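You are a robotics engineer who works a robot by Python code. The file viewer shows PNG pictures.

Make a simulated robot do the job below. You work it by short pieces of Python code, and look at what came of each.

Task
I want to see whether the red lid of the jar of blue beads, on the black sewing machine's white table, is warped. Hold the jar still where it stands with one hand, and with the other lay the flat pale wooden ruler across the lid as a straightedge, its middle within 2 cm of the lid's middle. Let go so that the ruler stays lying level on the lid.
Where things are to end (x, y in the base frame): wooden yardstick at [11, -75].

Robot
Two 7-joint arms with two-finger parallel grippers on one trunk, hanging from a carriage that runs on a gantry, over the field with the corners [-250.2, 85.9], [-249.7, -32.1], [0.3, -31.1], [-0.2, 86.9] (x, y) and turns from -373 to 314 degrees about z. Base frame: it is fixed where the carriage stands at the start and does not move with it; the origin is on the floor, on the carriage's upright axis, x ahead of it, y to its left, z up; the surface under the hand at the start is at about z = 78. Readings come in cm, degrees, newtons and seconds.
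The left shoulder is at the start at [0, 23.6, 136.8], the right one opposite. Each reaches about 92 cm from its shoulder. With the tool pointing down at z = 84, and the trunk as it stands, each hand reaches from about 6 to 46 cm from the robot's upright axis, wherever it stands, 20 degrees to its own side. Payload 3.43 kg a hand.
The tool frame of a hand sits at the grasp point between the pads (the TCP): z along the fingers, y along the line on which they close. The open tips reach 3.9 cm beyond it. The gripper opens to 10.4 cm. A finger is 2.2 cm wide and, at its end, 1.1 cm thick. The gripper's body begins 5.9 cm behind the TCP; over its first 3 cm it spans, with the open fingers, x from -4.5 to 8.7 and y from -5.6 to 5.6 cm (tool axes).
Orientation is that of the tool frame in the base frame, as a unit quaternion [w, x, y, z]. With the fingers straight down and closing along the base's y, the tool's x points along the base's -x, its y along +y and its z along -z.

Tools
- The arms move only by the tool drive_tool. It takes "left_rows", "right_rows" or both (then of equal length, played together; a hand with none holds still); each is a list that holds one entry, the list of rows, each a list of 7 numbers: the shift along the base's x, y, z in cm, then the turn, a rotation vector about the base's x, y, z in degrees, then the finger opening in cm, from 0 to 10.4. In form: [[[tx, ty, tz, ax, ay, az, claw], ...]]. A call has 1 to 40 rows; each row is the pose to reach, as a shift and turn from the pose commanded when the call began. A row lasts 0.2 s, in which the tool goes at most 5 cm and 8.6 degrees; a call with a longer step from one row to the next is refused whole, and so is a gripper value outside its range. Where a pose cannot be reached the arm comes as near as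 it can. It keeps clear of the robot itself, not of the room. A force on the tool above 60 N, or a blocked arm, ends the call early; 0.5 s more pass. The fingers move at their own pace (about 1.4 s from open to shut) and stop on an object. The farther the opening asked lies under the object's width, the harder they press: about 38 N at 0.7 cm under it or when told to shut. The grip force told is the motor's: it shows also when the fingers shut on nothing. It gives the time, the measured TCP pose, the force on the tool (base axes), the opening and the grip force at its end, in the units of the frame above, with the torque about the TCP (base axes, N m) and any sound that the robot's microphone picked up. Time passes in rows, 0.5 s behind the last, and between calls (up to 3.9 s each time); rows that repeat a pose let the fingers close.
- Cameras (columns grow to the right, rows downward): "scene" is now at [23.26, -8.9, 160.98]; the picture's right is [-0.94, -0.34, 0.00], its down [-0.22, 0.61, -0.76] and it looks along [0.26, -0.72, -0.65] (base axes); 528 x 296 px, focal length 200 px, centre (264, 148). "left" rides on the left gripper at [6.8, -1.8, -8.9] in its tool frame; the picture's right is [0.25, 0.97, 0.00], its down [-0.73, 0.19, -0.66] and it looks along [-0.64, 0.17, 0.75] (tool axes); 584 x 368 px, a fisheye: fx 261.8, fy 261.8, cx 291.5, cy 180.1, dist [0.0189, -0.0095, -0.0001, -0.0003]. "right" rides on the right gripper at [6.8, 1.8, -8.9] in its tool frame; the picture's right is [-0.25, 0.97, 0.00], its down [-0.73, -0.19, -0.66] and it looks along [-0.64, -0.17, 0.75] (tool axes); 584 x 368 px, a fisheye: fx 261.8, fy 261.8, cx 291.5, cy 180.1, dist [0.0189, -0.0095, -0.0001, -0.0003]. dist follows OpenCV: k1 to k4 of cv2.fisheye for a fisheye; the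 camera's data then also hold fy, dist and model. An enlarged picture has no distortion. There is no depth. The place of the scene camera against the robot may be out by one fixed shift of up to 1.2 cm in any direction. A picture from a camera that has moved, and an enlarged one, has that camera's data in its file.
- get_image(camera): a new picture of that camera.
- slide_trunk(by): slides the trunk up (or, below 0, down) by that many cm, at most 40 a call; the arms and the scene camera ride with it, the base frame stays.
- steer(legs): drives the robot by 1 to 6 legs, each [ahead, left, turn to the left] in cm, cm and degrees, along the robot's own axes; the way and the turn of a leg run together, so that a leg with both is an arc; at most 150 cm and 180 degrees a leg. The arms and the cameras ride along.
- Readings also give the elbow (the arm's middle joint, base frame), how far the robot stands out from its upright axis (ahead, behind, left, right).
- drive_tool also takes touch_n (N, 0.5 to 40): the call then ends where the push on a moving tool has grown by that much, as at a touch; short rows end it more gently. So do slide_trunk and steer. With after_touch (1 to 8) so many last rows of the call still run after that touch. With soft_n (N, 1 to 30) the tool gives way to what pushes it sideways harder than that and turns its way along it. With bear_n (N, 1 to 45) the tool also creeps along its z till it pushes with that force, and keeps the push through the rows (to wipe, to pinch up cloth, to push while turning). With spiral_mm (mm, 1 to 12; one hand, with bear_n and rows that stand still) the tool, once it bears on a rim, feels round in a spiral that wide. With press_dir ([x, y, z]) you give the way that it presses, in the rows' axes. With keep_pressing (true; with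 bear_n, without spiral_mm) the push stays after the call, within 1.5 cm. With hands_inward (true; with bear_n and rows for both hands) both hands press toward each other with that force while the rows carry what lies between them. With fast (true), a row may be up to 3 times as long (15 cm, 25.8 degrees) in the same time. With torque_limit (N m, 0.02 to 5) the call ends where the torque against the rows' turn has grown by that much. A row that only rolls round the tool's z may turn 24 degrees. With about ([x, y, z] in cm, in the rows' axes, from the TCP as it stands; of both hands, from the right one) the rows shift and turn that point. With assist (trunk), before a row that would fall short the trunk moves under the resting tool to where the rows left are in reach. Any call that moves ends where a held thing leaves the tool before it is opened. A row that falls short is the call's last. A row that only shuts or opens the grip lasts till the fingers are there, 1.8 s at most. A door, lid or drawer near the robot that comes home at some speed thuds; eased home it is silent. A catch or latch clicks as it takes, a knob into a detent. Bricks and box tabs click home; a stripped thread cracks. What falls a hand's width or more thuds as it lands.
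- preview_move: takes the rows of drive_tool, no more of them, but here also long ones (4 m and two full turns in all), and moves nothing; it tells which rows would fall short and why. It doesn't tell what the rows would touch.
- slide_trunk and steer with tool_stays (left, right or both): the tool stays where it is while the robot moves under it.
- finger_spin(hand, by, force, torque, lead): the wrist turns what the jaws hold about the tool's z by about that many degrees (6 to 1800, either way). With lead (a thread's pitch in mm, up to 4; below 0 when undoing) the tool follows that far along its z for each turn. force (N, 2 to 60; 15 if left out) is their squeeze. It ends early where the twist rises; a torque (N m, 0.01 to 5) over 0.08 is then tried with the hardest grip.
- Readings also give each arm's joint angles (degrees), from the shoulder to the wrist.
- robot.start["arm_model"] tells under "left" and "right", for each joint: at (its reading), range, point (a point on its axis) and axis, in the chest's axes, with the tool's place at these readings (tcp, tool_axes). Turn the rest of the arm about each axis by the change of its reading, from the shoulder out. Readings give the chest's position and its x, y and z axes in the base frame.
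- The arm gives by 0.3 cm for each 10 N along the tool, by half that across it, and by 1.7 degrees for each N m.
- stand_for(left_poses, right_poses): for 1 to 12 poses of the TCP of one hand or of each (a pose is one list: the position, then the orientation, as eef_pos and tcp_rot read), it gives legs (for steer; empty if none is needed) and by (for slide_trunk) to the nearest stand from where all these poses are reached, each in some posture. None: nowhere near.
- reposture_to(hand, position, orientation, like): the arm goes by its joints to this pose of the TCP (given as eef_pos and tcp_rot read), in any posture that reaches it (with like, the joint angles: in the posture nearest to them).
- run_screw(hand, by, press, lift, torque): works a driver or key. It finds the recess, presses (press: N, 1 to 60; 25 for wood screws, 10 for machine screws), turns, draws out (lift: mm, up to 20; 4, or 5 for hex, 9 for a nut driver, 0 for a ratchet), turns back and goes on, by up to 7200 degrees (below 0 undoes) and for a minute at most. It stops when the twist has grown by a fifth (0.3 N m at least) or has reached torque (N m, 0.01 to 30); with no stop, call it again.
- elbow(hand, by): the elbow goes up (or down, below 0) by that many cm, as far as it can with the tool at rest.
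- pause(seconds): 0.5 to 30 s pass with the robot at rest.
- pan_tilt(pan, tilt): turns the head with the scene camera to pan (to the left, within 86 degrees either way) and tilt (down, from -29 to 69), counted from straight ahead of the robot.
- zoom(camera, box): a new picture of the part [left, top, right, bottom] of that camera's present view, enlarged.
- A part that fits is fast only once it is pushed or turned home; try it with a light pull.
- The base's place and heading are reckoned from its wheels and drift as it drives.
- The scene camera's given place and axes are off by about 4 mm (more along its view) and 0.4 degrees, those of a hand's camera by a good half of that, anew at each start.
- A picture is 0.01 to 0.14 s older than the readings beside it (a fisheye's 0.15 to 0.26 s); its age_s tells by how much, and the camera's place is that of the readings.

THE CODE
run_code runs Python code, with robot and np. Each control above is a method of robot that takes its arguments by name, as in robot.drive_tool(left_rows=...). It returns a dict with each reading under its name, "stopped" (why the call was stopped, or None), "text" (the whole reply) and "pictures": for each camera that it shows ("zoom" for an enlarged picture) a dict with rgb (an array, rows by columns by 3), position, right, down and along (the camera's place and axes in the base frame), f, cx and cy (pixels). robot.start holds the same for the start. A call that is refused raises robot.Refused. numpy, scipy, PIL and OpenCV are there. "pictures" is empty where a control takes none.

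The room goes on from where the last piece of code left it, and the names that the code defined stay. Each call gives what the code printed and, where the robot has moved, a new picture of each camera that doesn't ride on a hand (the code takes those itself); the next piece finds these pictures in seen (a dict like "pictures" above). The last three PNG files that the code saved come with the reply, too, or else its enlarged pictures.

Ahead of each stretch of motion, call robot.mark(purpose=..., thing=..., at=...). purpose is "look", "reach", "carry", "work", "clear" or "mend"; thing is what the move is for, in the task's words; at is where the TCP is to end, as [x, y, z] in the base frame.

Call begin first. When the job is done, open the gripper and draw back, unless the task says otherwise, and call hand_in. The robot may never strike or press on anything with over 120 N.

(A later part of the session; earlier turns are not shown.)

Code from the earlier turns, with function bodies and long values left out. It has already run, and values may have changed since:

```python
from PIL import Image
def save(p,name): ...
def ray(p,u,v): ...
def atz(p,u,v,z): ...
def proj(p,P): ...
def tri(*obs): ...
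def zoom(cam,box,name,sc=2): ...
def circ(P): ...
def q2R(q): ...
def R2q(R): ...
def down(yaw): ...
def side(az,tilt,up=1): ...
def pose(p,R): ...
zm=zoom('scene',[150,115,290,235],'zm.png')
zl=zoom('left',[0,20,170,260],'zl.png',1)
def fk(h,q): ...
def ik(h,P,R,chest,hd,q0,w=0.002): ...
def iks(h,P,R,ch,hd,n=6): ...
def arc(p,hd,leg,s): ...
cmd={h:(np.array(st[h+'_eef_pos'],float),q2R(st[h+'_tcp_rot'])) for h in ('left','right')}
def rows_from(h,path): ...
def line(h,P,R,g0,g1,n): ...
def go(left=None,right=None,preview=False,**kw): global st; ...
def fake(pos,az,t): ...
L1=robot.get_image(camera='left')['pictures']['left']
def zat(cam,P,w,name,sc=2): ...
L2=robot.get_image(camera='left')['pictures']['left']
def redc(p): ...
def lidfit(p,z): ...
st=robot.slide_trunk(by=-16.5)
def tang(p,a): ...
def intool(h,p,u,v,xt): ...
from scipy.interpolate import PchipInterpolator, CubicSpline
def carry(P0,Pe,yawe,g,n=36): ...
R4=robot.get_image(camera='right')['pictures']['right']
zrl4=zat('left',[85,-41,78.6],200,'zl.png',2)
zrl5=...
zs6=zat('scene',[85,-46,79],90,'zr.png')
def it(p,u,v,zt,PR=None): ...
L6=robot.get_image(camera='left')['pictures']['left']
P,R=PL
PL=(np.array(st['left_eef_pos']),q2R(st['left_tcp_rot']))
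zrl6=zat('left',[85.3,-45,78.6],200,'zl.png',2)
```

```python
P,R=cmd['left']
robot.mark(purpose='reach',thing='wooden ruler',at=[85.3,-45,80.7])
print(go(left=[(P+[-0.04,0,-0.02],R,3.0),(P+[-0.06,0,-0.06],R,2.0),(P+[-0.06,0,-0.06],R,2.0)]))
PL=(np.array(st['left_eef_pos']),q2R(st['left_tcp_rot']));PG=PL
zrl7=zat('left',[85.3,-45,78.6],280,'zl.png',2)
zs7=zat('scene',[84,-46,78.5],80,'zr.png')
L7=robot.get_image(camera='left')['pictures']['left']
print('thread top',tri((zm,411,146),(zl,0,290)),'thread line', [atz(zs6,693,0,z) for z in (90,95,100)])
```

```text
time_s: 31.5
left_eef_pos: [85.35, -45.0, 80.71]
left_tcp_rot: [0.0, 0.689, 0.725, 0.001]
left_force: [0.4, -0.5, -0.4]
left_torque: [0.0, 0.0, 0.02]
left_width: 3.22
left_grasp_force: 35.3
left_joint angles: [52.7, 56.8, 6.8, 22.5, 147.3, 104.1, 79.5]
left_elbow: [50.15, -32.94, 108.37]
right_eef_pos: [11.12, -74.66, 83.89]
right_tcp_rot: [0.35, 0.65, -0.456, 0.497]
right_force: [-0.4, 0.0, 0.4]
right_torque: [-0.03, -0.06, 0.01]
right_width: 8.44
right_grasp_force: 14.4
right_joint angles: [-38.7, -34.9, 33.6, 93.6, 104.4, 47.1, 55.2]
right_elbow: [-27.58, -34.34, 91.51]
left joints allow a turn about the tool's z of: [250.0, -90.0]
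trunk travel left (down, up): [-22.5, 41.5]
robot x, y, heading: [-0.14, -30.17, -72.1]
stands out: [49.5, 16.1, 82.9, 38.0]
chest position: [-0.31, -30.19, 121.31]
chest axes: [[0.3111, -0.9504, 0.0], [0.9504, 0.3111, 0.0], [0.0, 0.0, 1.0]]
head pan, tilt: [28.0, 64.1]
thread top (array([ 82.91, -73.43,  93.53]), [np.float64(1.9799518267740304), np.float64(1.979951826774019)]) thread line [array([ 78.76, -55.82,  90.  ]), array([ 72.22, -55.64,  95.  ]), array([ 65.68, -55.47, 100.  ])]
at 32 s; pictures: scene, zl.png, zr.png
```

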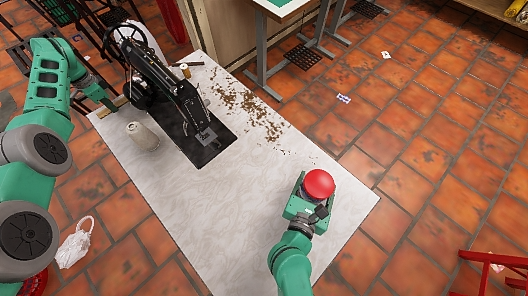

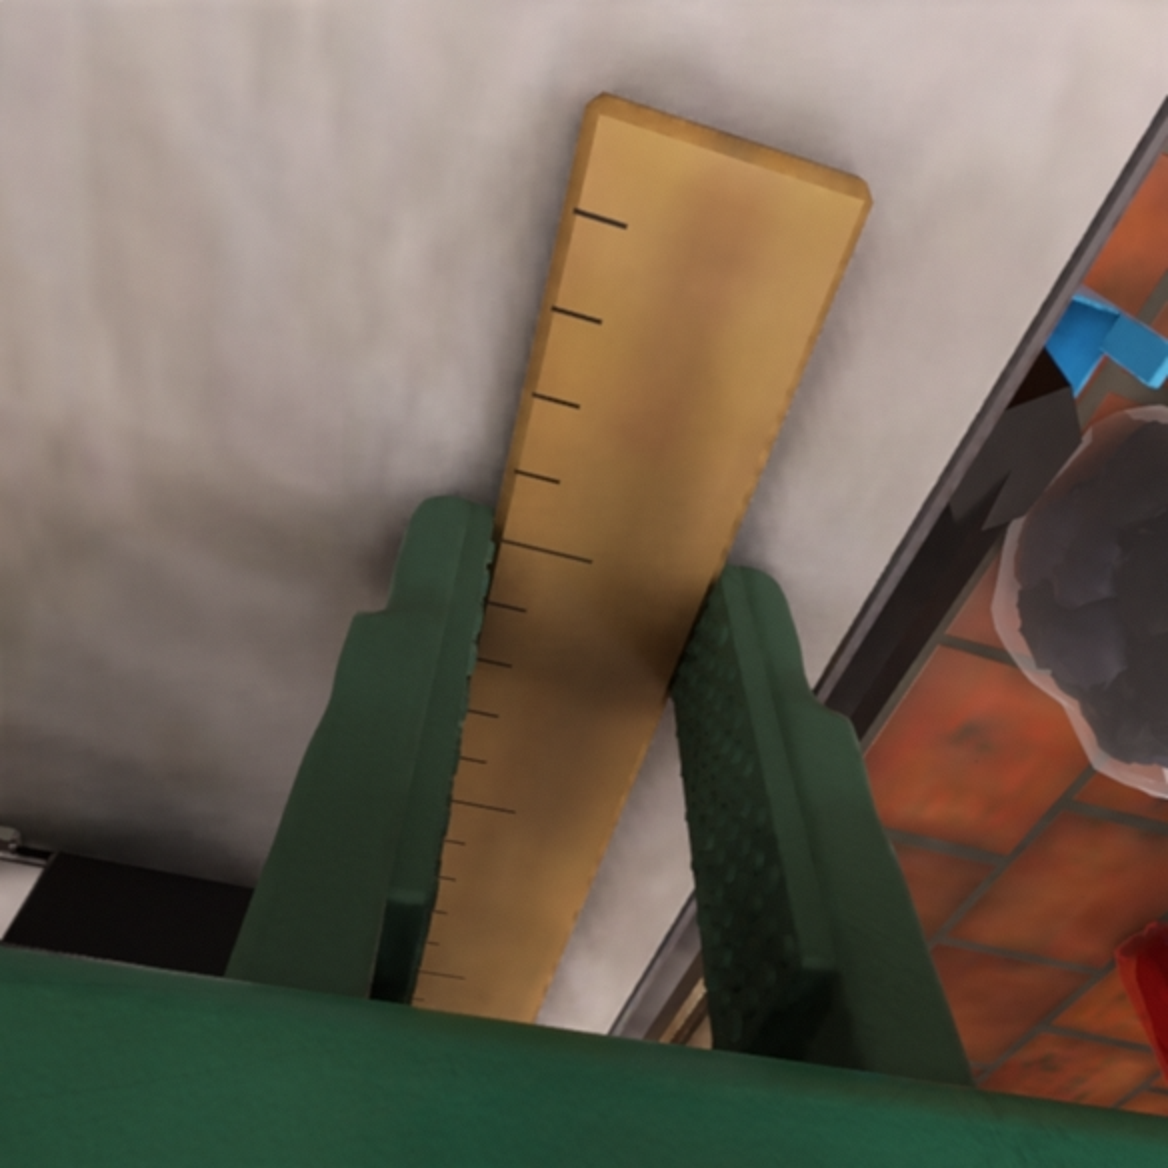

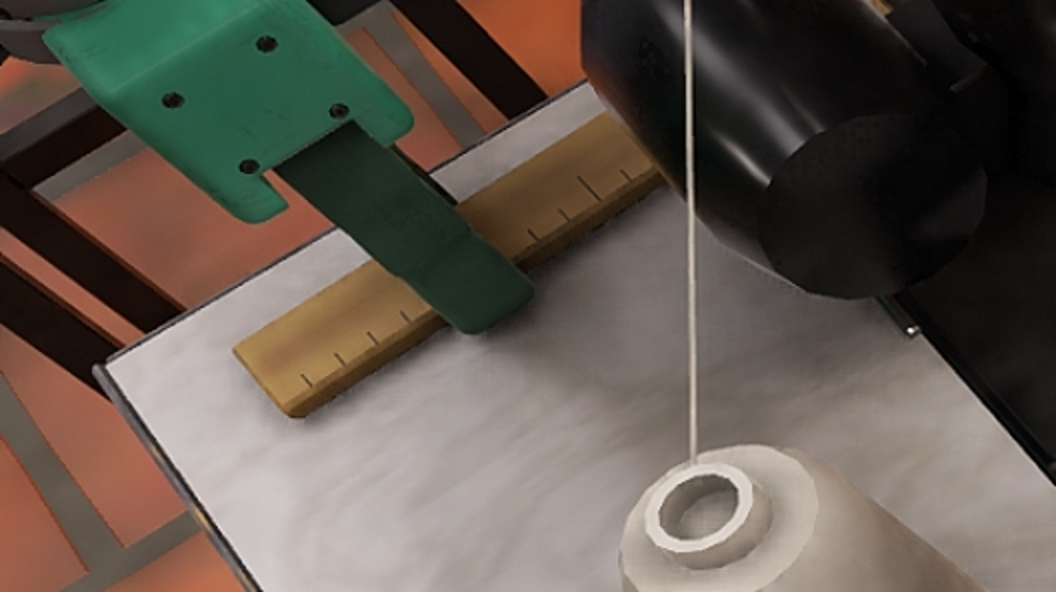

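```python
def ticks(p,pts,zt=2.1): return [it(p,u,v,zt) for u,v in pts]
print(ticks(zrl7,[(600,113),(861,200),(592,562),(515,812),(464,977)]))
cmd['left']=PL
def spl(W,g,n,lin=0.2):
    W=np.array(W,float);s=np.r_[0,np.cumsum(np.linalg.norm(np.diff(W[:,:3],axis=0),axis=1))];f=PchipInterpolator(s/s[-1],W);out=[]
    for i in range(1,n+1):
        t=i/n;w=f(min(1,lin*t+(1-lin)*(3*t*t-2*t**3)));out.append((w[:3],down(w[3]),g))
    return out
pl=spl([[*PL[0],-87.1],[85.2,-42,80.9,-87.1],[84.95,-37,81.1,-87.1],[84.5,-33.8,82.3,-87.1],[83,-32,85,-88]],2.0,11)
pv=go(left=pl,preview=True);print(pv)
if pv.startswith('every'):
    robot.mark(purpose='carry',thing='wooden ruler',at=[15.3,-73.8,91.3])
    print(go(left=pl))
    PL=(np.array(st['left_eef_pos']),q2R(st['left_tcp_rot']))
    zrl8=zat('left',PL[0]+[0,0,-2.1],280,'zl.png',2)
    zs8=zat('scene',[78,-42,83],150,'zr.png')
```

```text
[array([ 5.76, -1.4 ,  2.1 ]), array([5.73, 1.44, 2.1 ]), array([ 0.9 , -0.19,  2.1 ]), array([-4.07, -0.23,  2.1 ]), array([-9.02, -0.28,  2.1 ])]
every row is in reach
time_s: 34.1
left_eef_pos: [82.99, -31.9, 85.13]
left_tcp_rot: [-0.002, 0.695, 0.719, -0.003]
left_force: [-0.6, -0.6, 0.1]
left_torque: [0.03, -0.02, 0.0]
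left_width: 3.22
left_grasp_force: 35.1
left_joint angles: [63.5, 29.6, 32.5, 39.0, 135.1, 126.9, 55.3]
left_elbow: [45.88, -26.34, 102.85]
right_eef_pos: [11.12, -74.67, 83.89]
right_tcp_rot: [0.35, 0.65, -0.456, 0.497]
right_force: [0.7, -0.4, 0.5]
right_torque: [-0.01, 0.04, -0.03]
right_width: 8.44
right_grasp_force: 14.0
right_joint angles: [-38.7, -34.9, 33.6, 93.6, 104.4, 47.1, 55.2]
right_elbow: [-27.58, -34.34, 91.51]
left joints allow a turn about the tool's z of: [230.0, -120.0]
trunk travel left (down, up): [-22.5, 41.5]
robot x, y, heading: [-0.14, -30.17, -72.1]
stands out: [49.5, 16.1, 84.8, 38.0]
chest position: [-0.31, -30.2, 121.31]
chest axes: [[0.311, -0.9504, 0.0001], [0.9504, 0.311, 0.0], [-0.0001, 0.0001, 1.0]]
head pan, tilt: [28.0, 64.1]
at 34 s; pictures: scene, zl.png, zr.png
```

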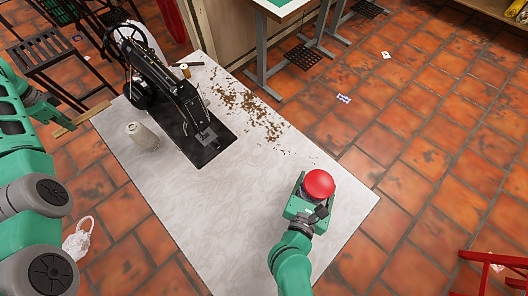

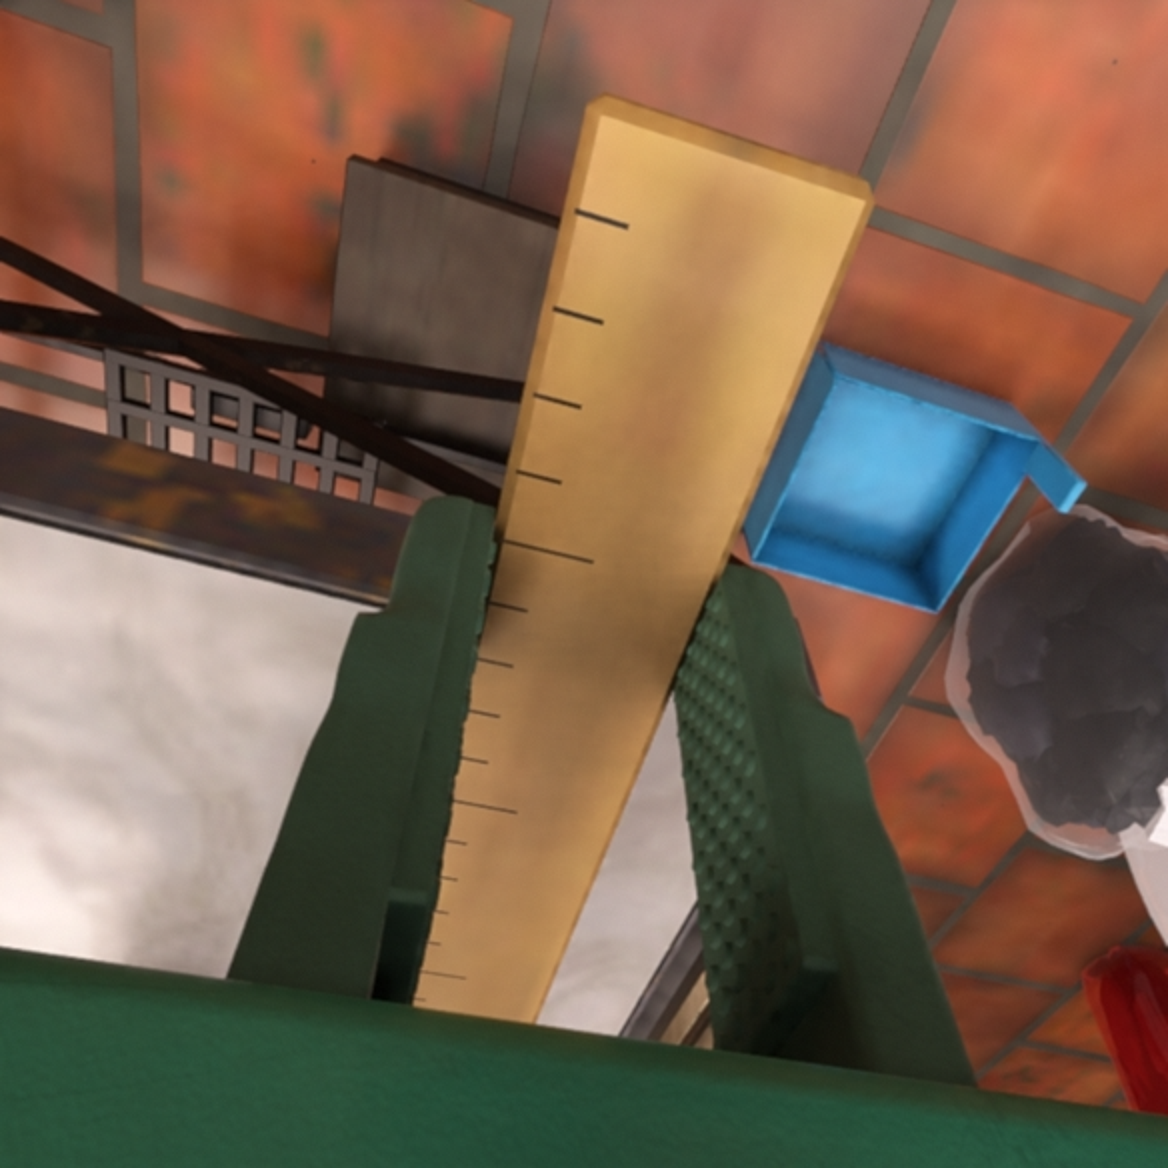

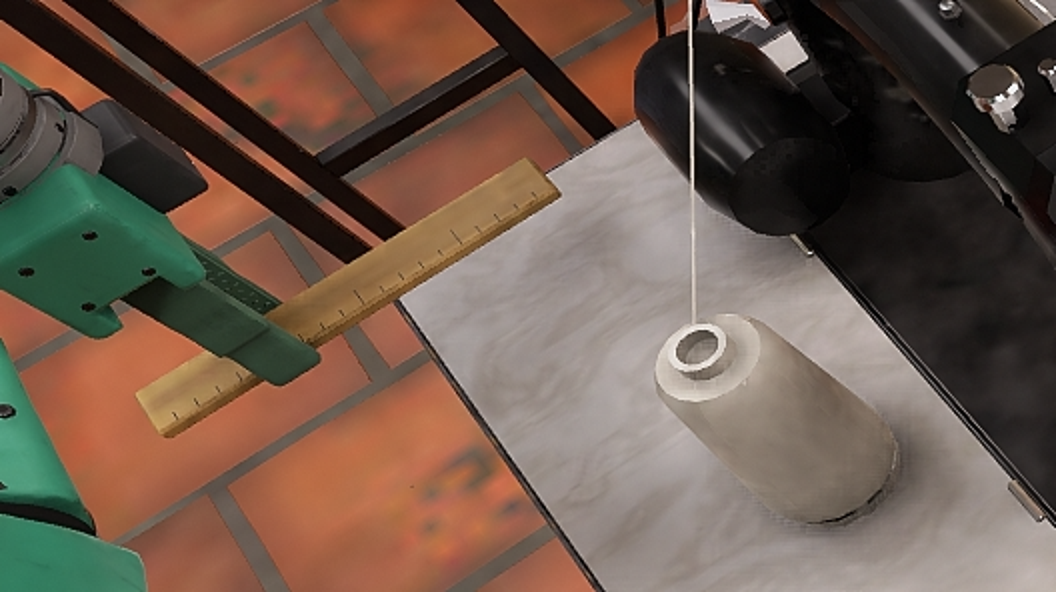

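```python
cone,e=tri((zs8,700,348),(zm,478,415),(L2,85,100));print('cone',cone,e)
hd_,e=tri((zm,657,215),(seen['scene'],194,112),(L2,16,226));print('head knob',hd_,e)
PE=np.array([15.05,-73.85,92.5])
pl=spl([[*cmd['left'][0],-88],[79,-30,89.5,-94],[71,-29.5,93,-106],[60,-32,94,-123],[47.5,-41,94,-140],[35.5,-53.5,94.3,-152],[25.5,-67,94.5,-159],[18,-72.7,93.9,-160],[*PE,-160]],2.0,32)
ch=np.array(st['chest position']);ql=np.array(st['left_joint angles']);dm=[99,99,99];em=0
for P,R,g in pl:
    pts=P+R.apply([[x,y,2.7] for x in np.linspace(-14,6,11) for y in (-1.6,1.6)])
    body=P+R.apply([[x,y,-6] for x in (-4.5,8.7) for y in (-5.6,5.6)])
    dm[0]=min(dm[0],np.linalg.norm(pts-cone,axis=1).min());dm[1]=min(dm[1],np.linalg.norm(np.r_[pts,body][:,:2]-[48,-60],axis=1).min());dm[2]=min(dm[2],np.linalg.norm(pts-R4['position'],axis=1).min())
    ql,e1,_=ik('left',P,R,ch,-72,ql);em=max(em,e1)
print(dm,em)
pv=go(left=pl+[(PE-[0,0,2],down(-160),4.5)],preview=True);print(pv)
if pv.startswith('every') and min(dm)>4.5 and em<0.3:
    robot.mark(purpose='carry',thing='wooden ruler',at=[15.05,-73.85,91.2])
    print(go(left=pl))
    PL=(np.array(st['left_eef_pos']),q2R(st['left_tcp_rot']))
    zrl9=zat('left',PL[0]+[0,0,-2.1],280,'zl.png',2)
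    R5=robot.get_image(camera='right')['pictures']['right'];Image.fromarray(R5['rgb'].astype(np.uint8)).resize((1168,736),Image.BICUBIC).save('r.png')
    zjr5=zoom('right',[110,0,430,200],'zjr.png',2)
```

```text
cone [ 61.87 -47.66  90.26] [np.float64(0.10093159048080161), np.float64(0.36855967680527424), np.float64(0.3709334725616173)]
head knob [ 49.38 -63.78 100.35] [np.float64(3.2063224842679223), np.float64(3.552737591625313), np.float64(0.43289277266318504)]
[np.float64(4.65883882872718), np.float64(5.111086126239685), np.float64(4.652264162541612)] 0.0002927955536814979
every row is in reach
time_s: 40.9
left_eef_pos: [14.98, -73.85, 92.44]
left_tcp_rot: [-0.002, 0.984, 0.176, -0.002]
left_force: [-0.5, -0.2, -0.1]
left_torque: [-0.02, 0.0, -0.01]
left_width: 3.22
left_grasp_force: 35.5
left_joint angles: [-25.9, -4.3, 72.7, 44.3, 120.0, 148.2, 57.8]
left_elbow: [20.03, -38.0, 102.86]
right_eef_pos: [11.11, -74.64, 83.89]
right_tcp_rot: [0.349, 0.651, -0.455, 0.497]
right_force: [-0.9, 0.9, -0.1]
right_torque: [0.0, 0.0, 0.02]
right_width: 8.44
right_grasp_force: 14.1
right_joint angles: [-38.7, -31.8, 27.9, 96.8, 104.9, 47.5, 54.4]
right_elbow: [-27.89, -34.48, 91.11]
left joints allow a turn about the tool's z of: [240.0, -120.0]
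trunk travel left (down, up): [-22.5, 41.5]
robot x, y, heading: [-0.14, -30.17, -72.1]
stands out: [52.4, 15.5, 33.1, 37.5]
chest position: [-0.28, -30.35, 121.37]
chest axes: [[0.3111, -0.9504, -0.0001], [0.9504, 0.3111, 0.0], [0.0001, -0.0001, 1.0]]
head pan, tilt: [28.0, 64.1]
at 41 s; pictures: scene, zl.png, r.png, zjr.png
```

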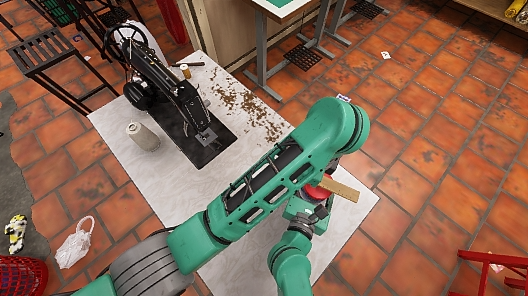

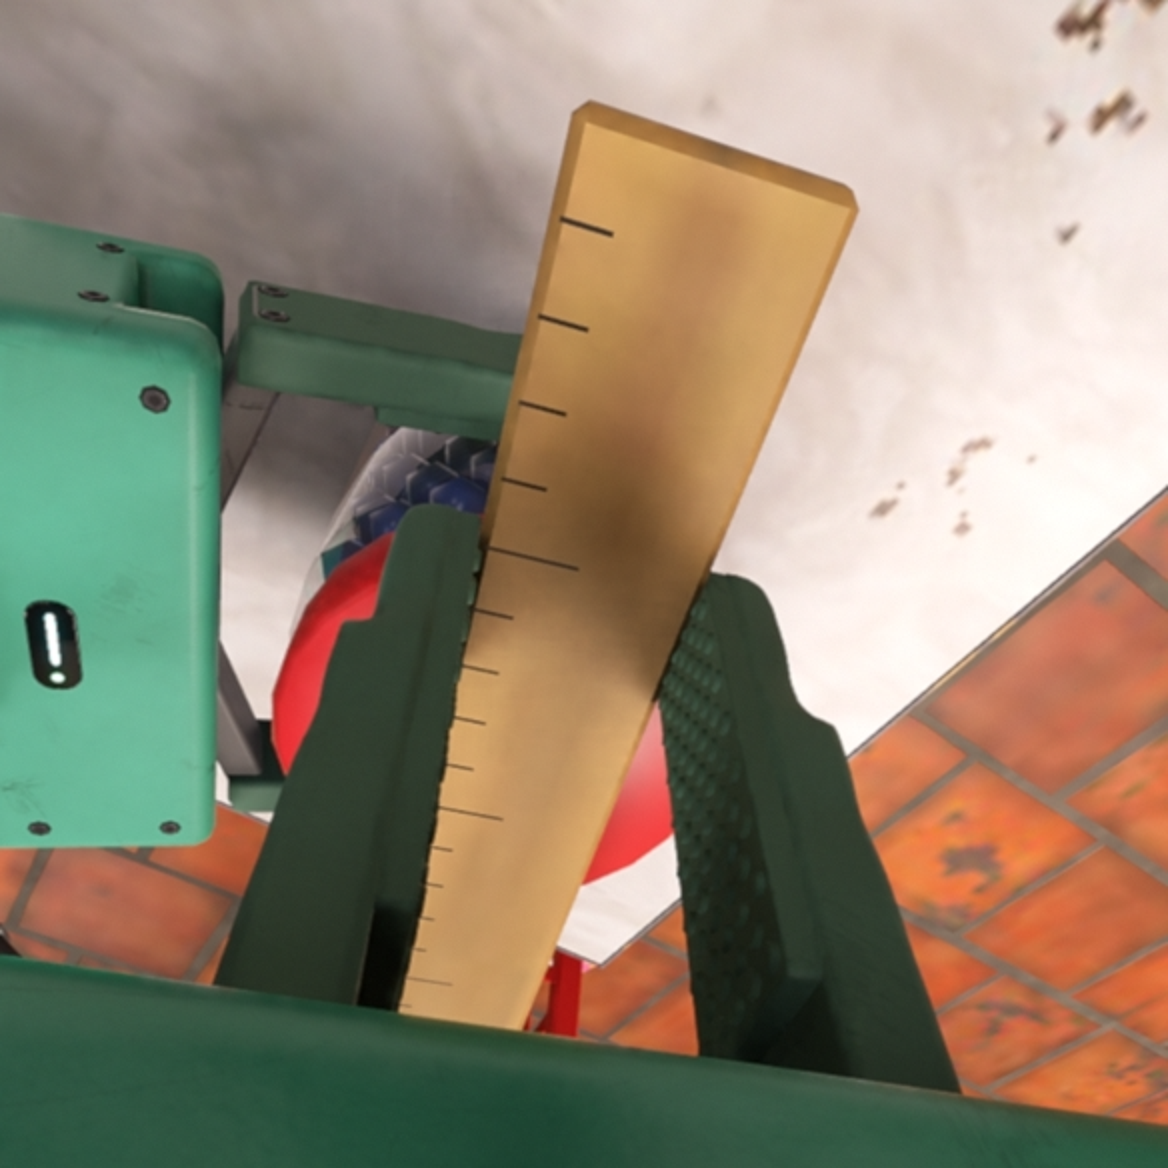

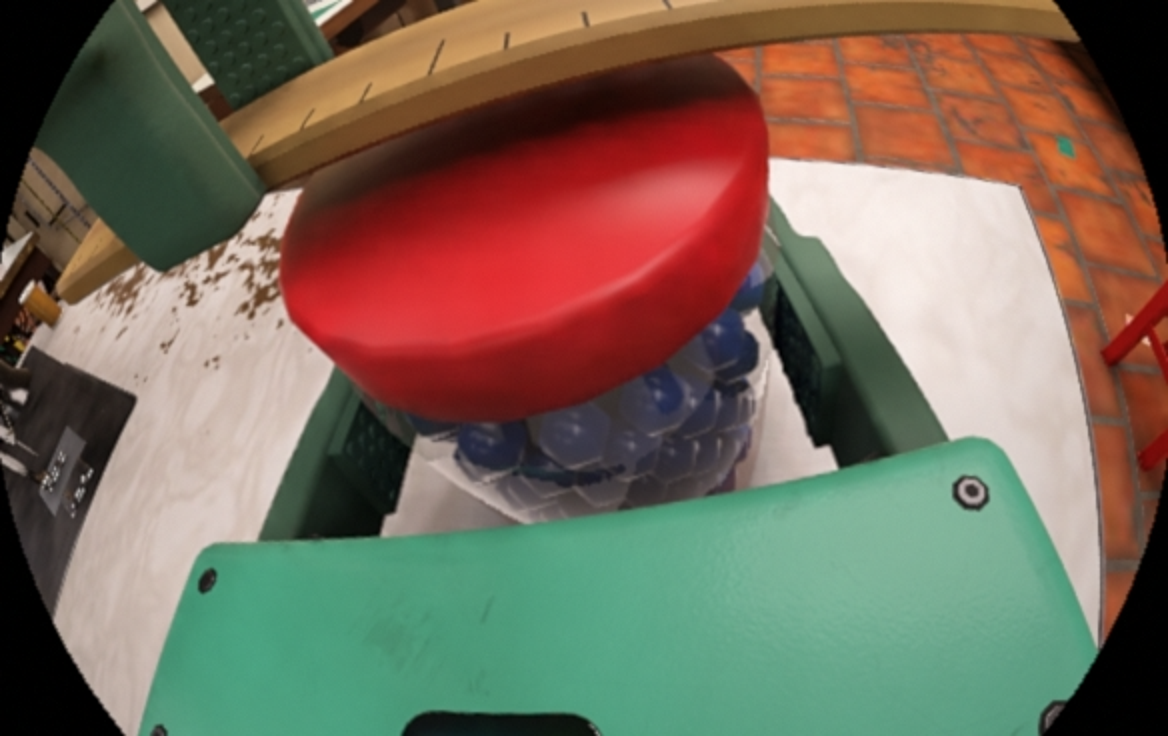

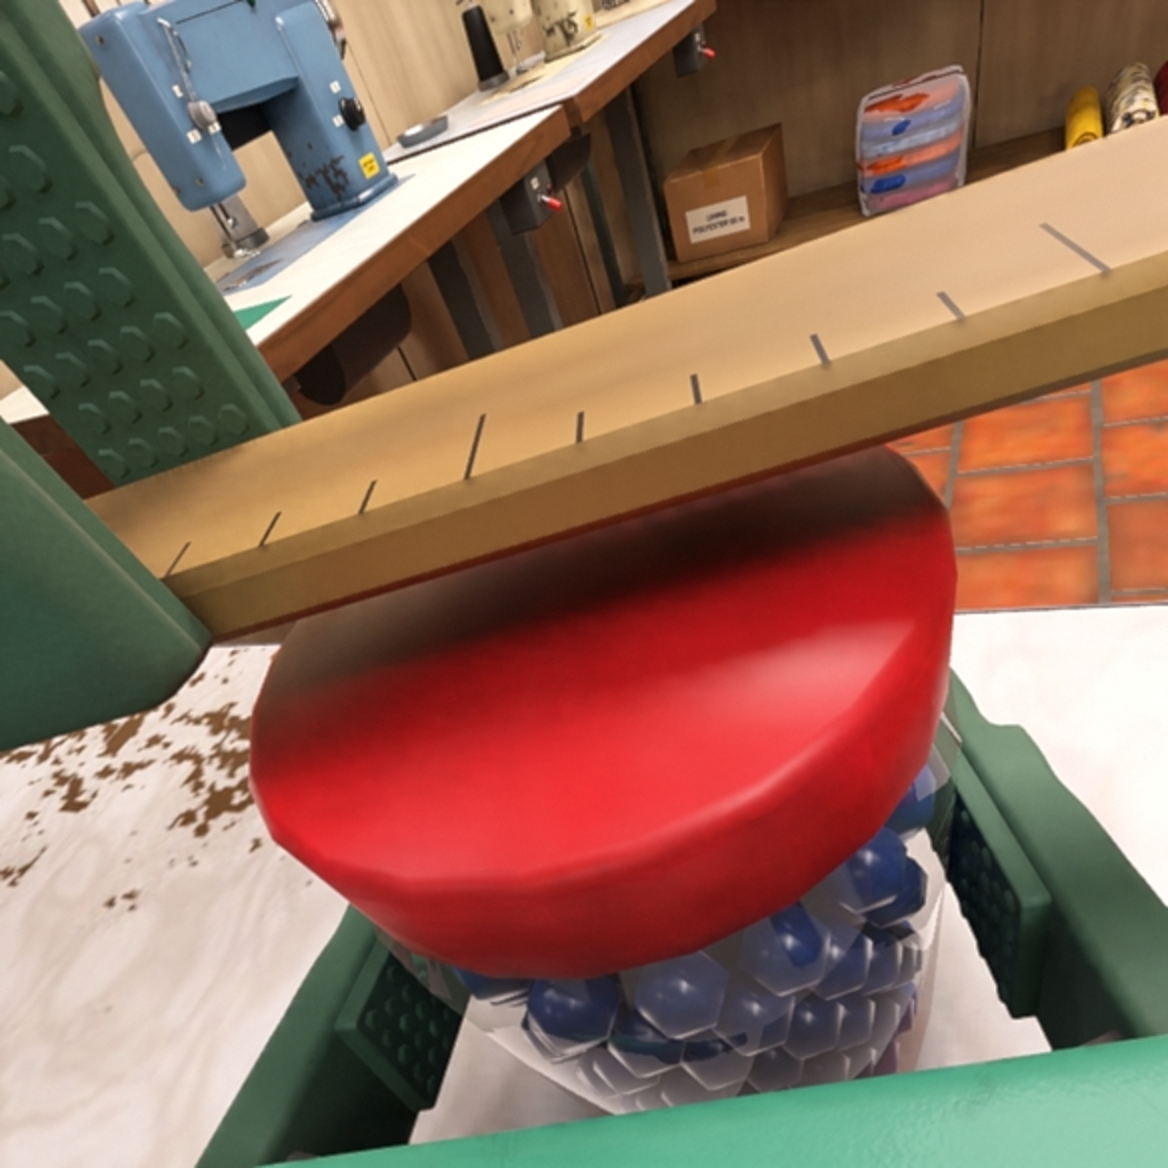

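```python
for z in (88.3,88.6,88.9):
    print(z,'L',circ([atz(zrl9,u,v,z) for u,v in [(273,700),(274,740),(284,775),(585,884),(630,866),(672,838),(300,640)]]),'R',circ([atz(zjr5,u,v,z) for u,v in [(298,622),(255,715),(251,775),(300,840),(400,878),(520,878),(650,848),(790,775),(900,660),(945,560),(938,490),(890,448)]]))
zt=PL[0][2]-2.1
a=[atz(zrl9,u,v,zt) for u,v in [(585,121),(847,208),(578,569),(502,819),(452,984)]];print(a)
ux=(a[4]-a[2]);ux/=np.linalg.norm(ux);e0=(a[0]+a[1])/2;print('middle L',e0+ux*((a[3]-e0)@ux))
for z in (90.2,90.4,90.6):
    b=[atz(zjr5,u,v,z) for u,v in [(468,479),(1108,272),(165,577),(484,414),(497,352)]];print(z,np.linalg.norm(b[0]-b[1]).round(2),np.linalg.norm(b[0]-b[2]).round(2),'mid R',(b[0]+b[4])/2)
```

```text
88.3 L (array([ 10.49, -75.01,   4.18]), np.float64(0.044116787141667224)) R (array([ 11.78, -75.67,   4.47]), np.float64(0.04986692185281605))
88.6 L (array([ 10.73, -74.89,   4.08]), np.float64(0.04310105139342024)) R (array([ 11.45, -75.21,   4.17]), np.float64(0.04651264452794912))
88.9 L (array([ 10.96, -74.77,   3.99]), np.float64(0.04208531569994234)) R (array([ 11.13, -74.74,   3.87]), np.float64(0.04315836722481858))
[array([ 19.8 , -70.51,  90.34]), array([ 20.76, -73.21,  90.34]), array([ 15.63, -73.34,  90.34]), array([ 10.9 , -75.06,  90.34]), array([  6.16, -76.78,  90.34])]
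middle L [ 10.97 -75.23  90.34]
90.2 5.76 3.46 mid R [ 12.23 -76.19  90.2 ]
90.4 5.31 3.19 mid R [ 11.82 -75.61  90.4 ]
90.6 4.86 2.92 mid R [ 11.41 -75.03  90.6 ]
at 41 s; pictures: none, as the robot has not moved
```

```python
P,R=cmd['left']
dz=[0.35,0.65,0.85]+[0.85+0.08*i for i in range(1,13)]
robot.mark(purpose='carry',thing='wooden ruler',at=[14.85,-73.75,91.2])
print(go(left=[(P+[-0.17*min(1,(i+1)/2),0.12*min(1,(i+1)/2),-d],R,2.0) for i,d in enumerate(dz)],touch_n=2.5))
PL=(np.array(st['left_eef_pos']),q2R(st['left_tcp_rot']))
zrl10=zat('left',PL[0]+[0,0,-2.1],280,'zl.png',2)
zjr6=zoom('right',[110,0,430,200],'zjr.png',2)
```

```text
time_s: 42.5
left_eef_pos: [14.88, -73.71, 91.66]
left_tcp_rot: [-0.002, 0.984, 0.176, -0.002]
left_force: [-0.2, -0.1, 0.3]
left_torque: [-0.03, -0.02, 0.02]
left_width: 3.22
left_grasp_force: 35.2
left_joint angles: [-26.1, -4.6, 71.4, 45.4, 120.8, 147.1, 58.9]
left_elbow: [20.02, -38.02, 102.72]
right_eef_pos: [11.11, -74.64, 83.89]
right_tcp_rot: [0.349, 0.651, -0.455, 0.497]
right_force: [-0.5, -0.4, 0.5]
right_torque: [0.01, 0.02, 0.0]
right_width: 8.44
right_grasp_force: 13.9
right_joint angles: [-38.7, -31.8, 27.9, 96.8, 104.9, 47.5, 54.4]
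right_elbow: [-27.89, -34.48, 91.11]
left joints allow a turn about the tool's z of: [240.0, -120.0]
trunk travel left (down, up): [-22.8, 41.2]
robot x, y, heading: [-0.14, -30.17, -72.1]
stands out: [52.2, 15.5, 33.1, 37.5]
chest position: [-0.28, -30.35, 121.37]
chest axes: [[0.3111, -0.9504, 0.0], [0.9504, 0.3111, 0.0], [0.0, 0.0, 1.0]]
head pan, tilt: [28.0, 64.1]
stopped in row 5 (left hand): the force on the tool changed by as much as was asked; the commanded pose now lies on the row's line, as far along as the tool got
at 42 s; pictures: scene, zl.png, zjr.png
```

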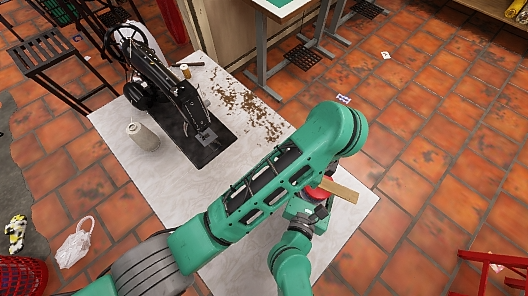

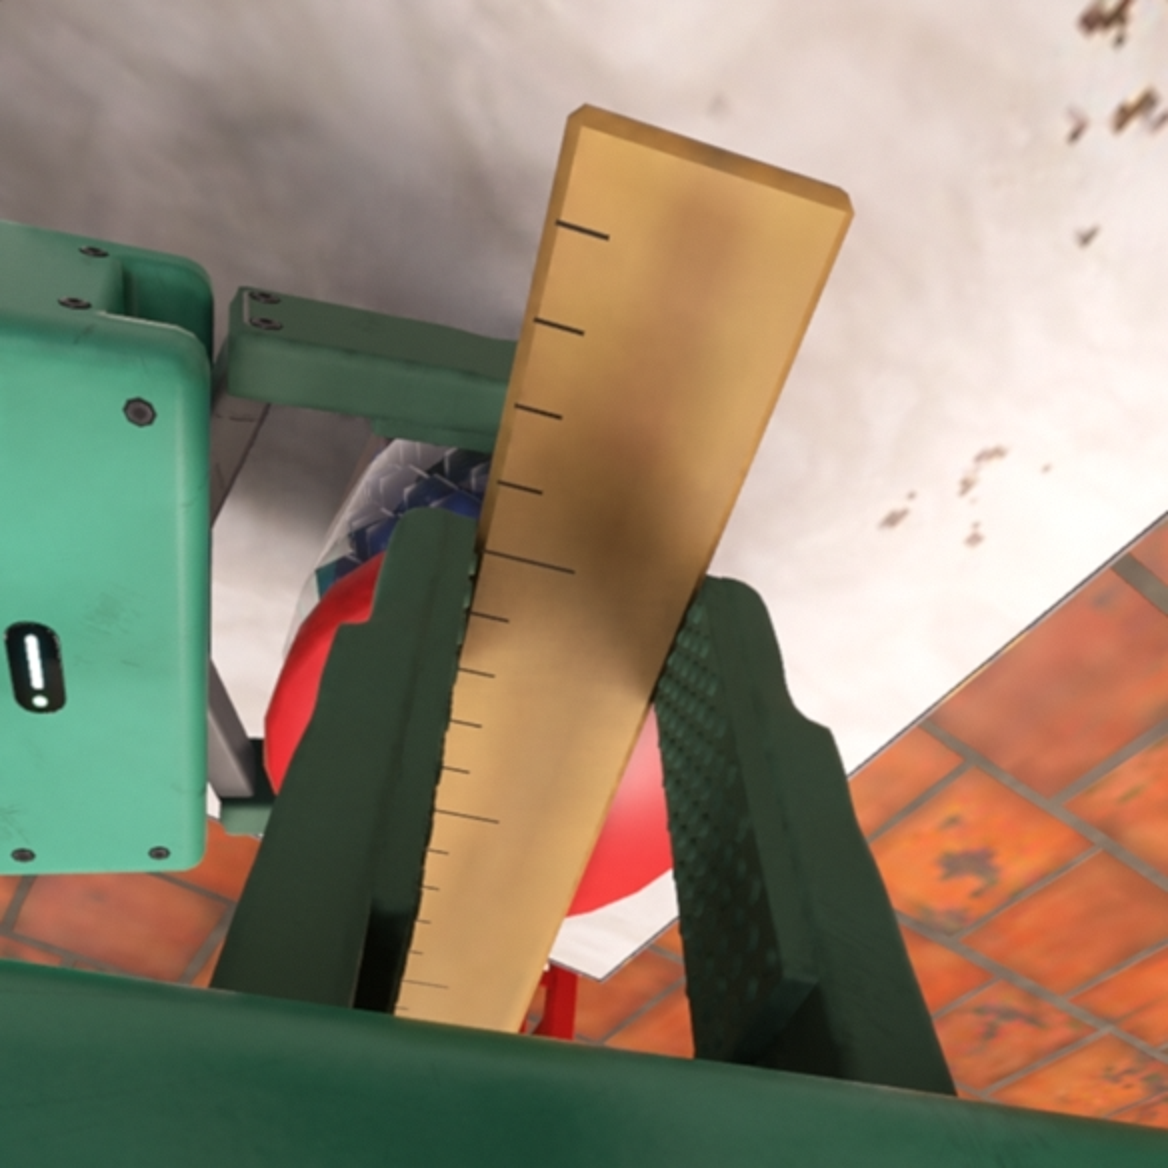

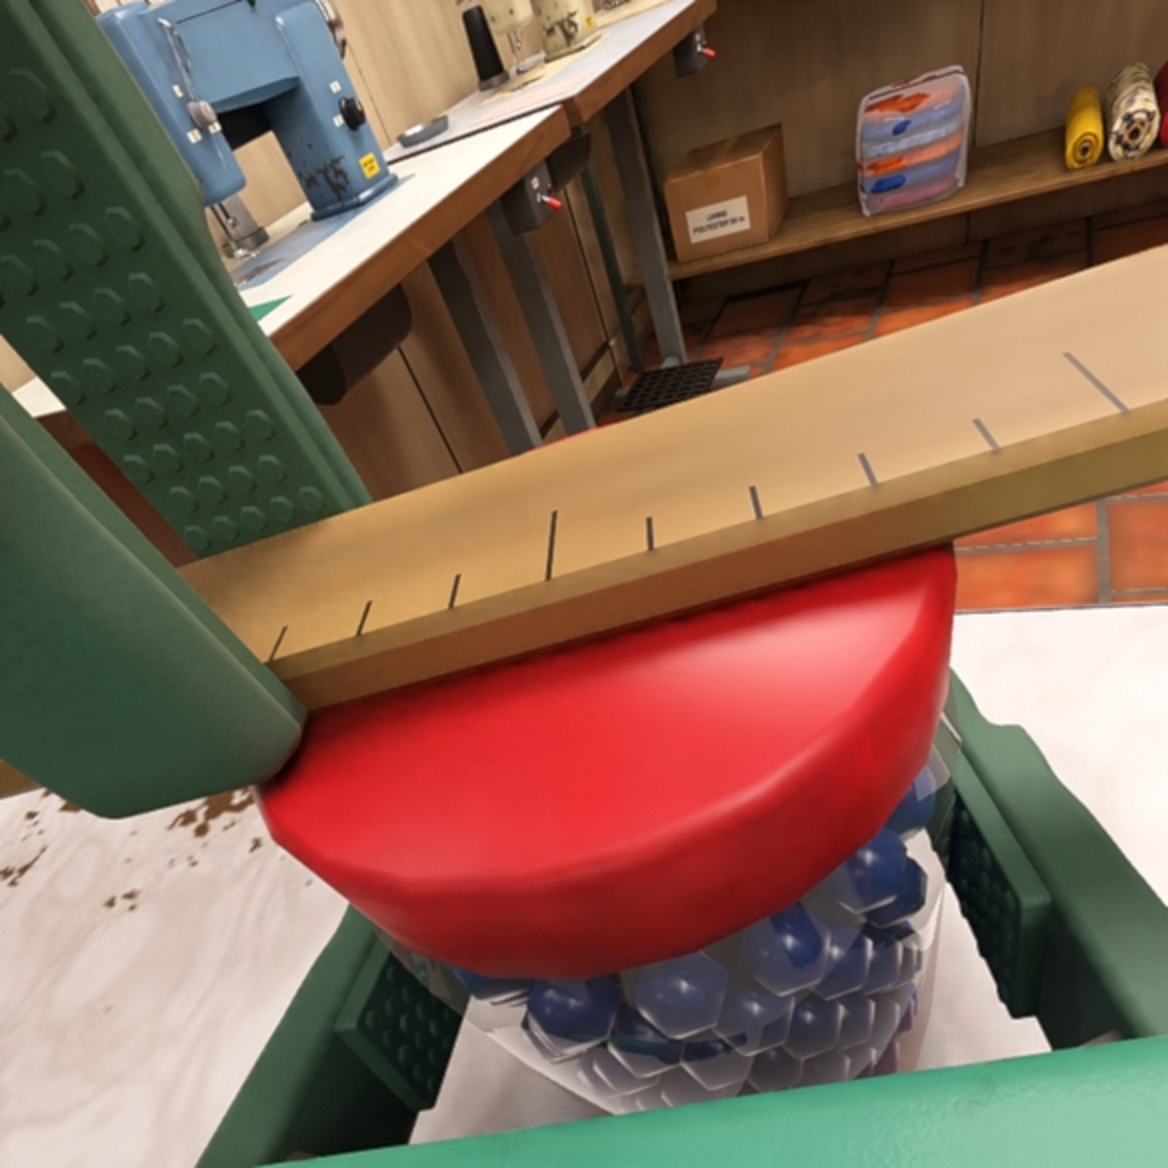

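```python
for z in (89.4,89.6,89.8):
    b=[atz(zjr6,u,v,z) for u,v in [(548,579),(1128,411),(269,661),(555,511),(561,440)]];print(z,np.linalg.norm(b[0]-b[1]).round(2),np.linalg.norm(b[0]-b[2]).round(2),'mid R',(b[0]+b[4])/2)
za=zoom('right',[330,20,430,100],'a.png',2)
zb=zoom('right',[110,90,210,170],'b.png',2)
zc=zat('scene',[8,-75,89],70,'c.png')
```

```text
89.4 5.35 3.18 mid R [ 11.47 -75.65  89.4 ]
89.6 5.04 2.99 mid R [ 11.21 -75.25  89.6 ]
89.8 4.72 2.81 mid R [ 10.94 -74.84  89.8 ]
at 42 s; pictures: a.png, b.png, c.png
```

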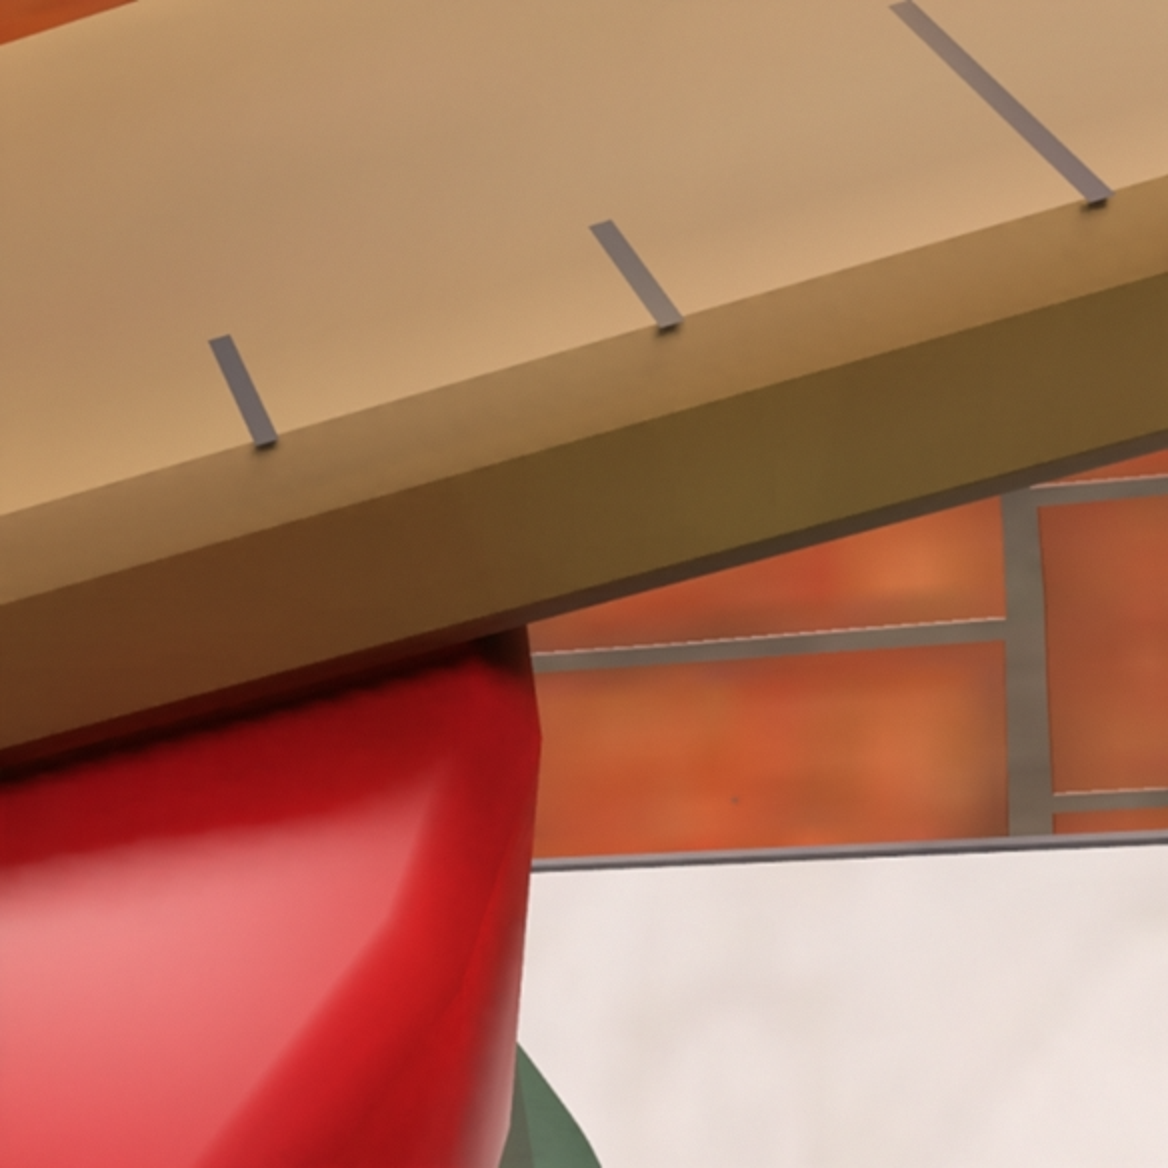

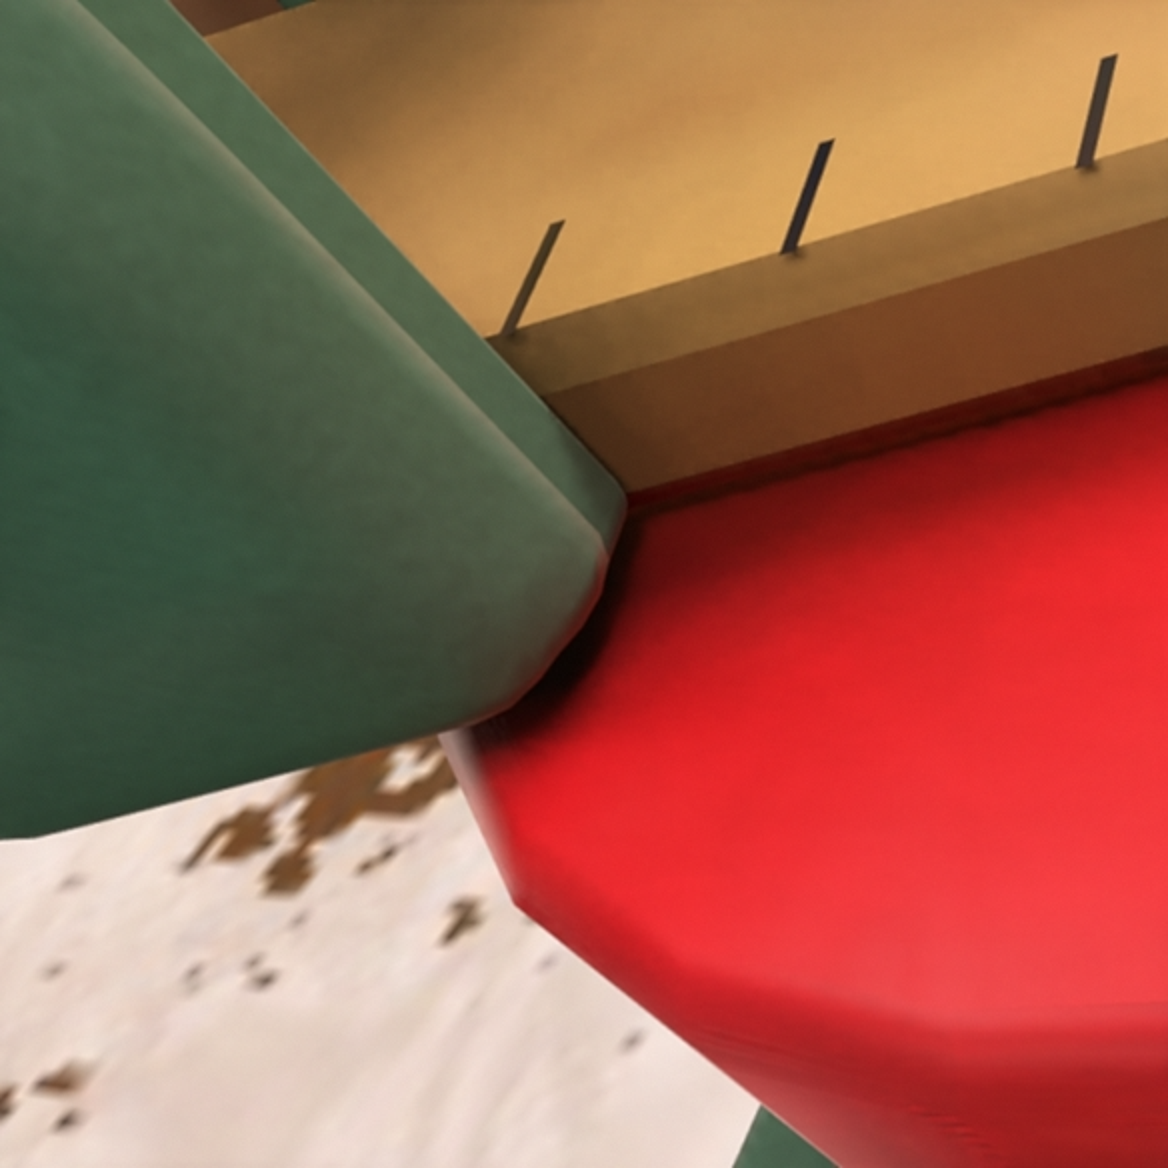

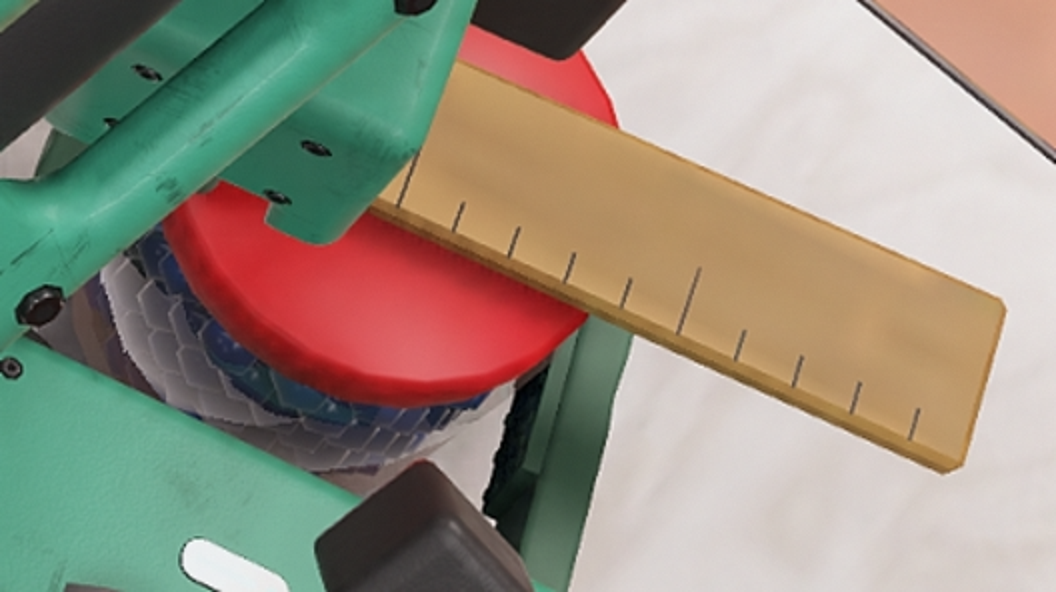

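```python
P,R=cmd['left']
pl=[(P,R,3.8),(P+[0,0,0.25],R,4.3),(P+[0,0,0.9],R,4.8),(P+[0,0,2.0],R,5),(P+[0.4,0.2,3.3],R,5),(P+[1.8,1.1,4.1],R,5)]
for s in (0.25,0.42,0.6,0.77,0.91,1): pl.append((P+[16*s,12*s,4.1-0.7*s],R,5))
pv=go(left=pl,preview=True);print(pv)
if pv.startswith('every'):
    robot.mark(purpose='clear',thing='wooden ruler',at=[float(v) for v in pl[-1][0]])
    print(go(left=pl))
    zjr7=zoom('right',[110,0,430,200],'zjr.png',2)
    zc=zat('scene',[11,-74,89],120,'c.png')
```

```text
every row is in reach
time_s: 46.1
left_eef_pos: [30.88, -61.77, 95.15]
left_tcp_rot: [0.0, 0.984, 0.176, -0.002]
left_force: [0.7, -0.9, -0.3]
left_torque: [-0.01, 0.0, -0.01]
left_width: 4.97
left_grasp_force: 0.1
left_joint angles: [-5.3, -41.3, 95.0, 63.8, 108.1, 161.6, 25.4]
left_elbow: [22.85, -27.47, 102.52]
right_eef_pos: [11.12, -74.67, 83.89]
right_tcp_rot: [0.349, 0.651, -0.455, 0.497]
right_force: [-1.2, 0.8, -0.6]
right_torque: [-0.03, -0.01, 0.04]
right_width: 8.44
right_grasp_force: 14.2
right_joint angles: [-38.7, -31.8, 27.8, 97.1, 105.1, 47.6, 54.0]
right_elbow: [-27.74, -34.03, 91.13]
left joints allow a turn about the tool's z of: [190.0, -140.0]
trunk travel left (down, up): [-22.8, 41.2]
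robot x, y, heading: [-0.14, -30.17, -72.1]
stands out: [49.5, 18.4, 31.3, 37.5]
chest position: [-0.35, -30.24, 121.36]
chest axes: [[0.311, -0.9504, 0.0001], [0.9504, 0.311, 0.0], [0.0, 0.0001, 1.0]]
head pan, tilt: [28.0, 64.1]
at 46 s; pictures: scene, zjr.png, c.png
```

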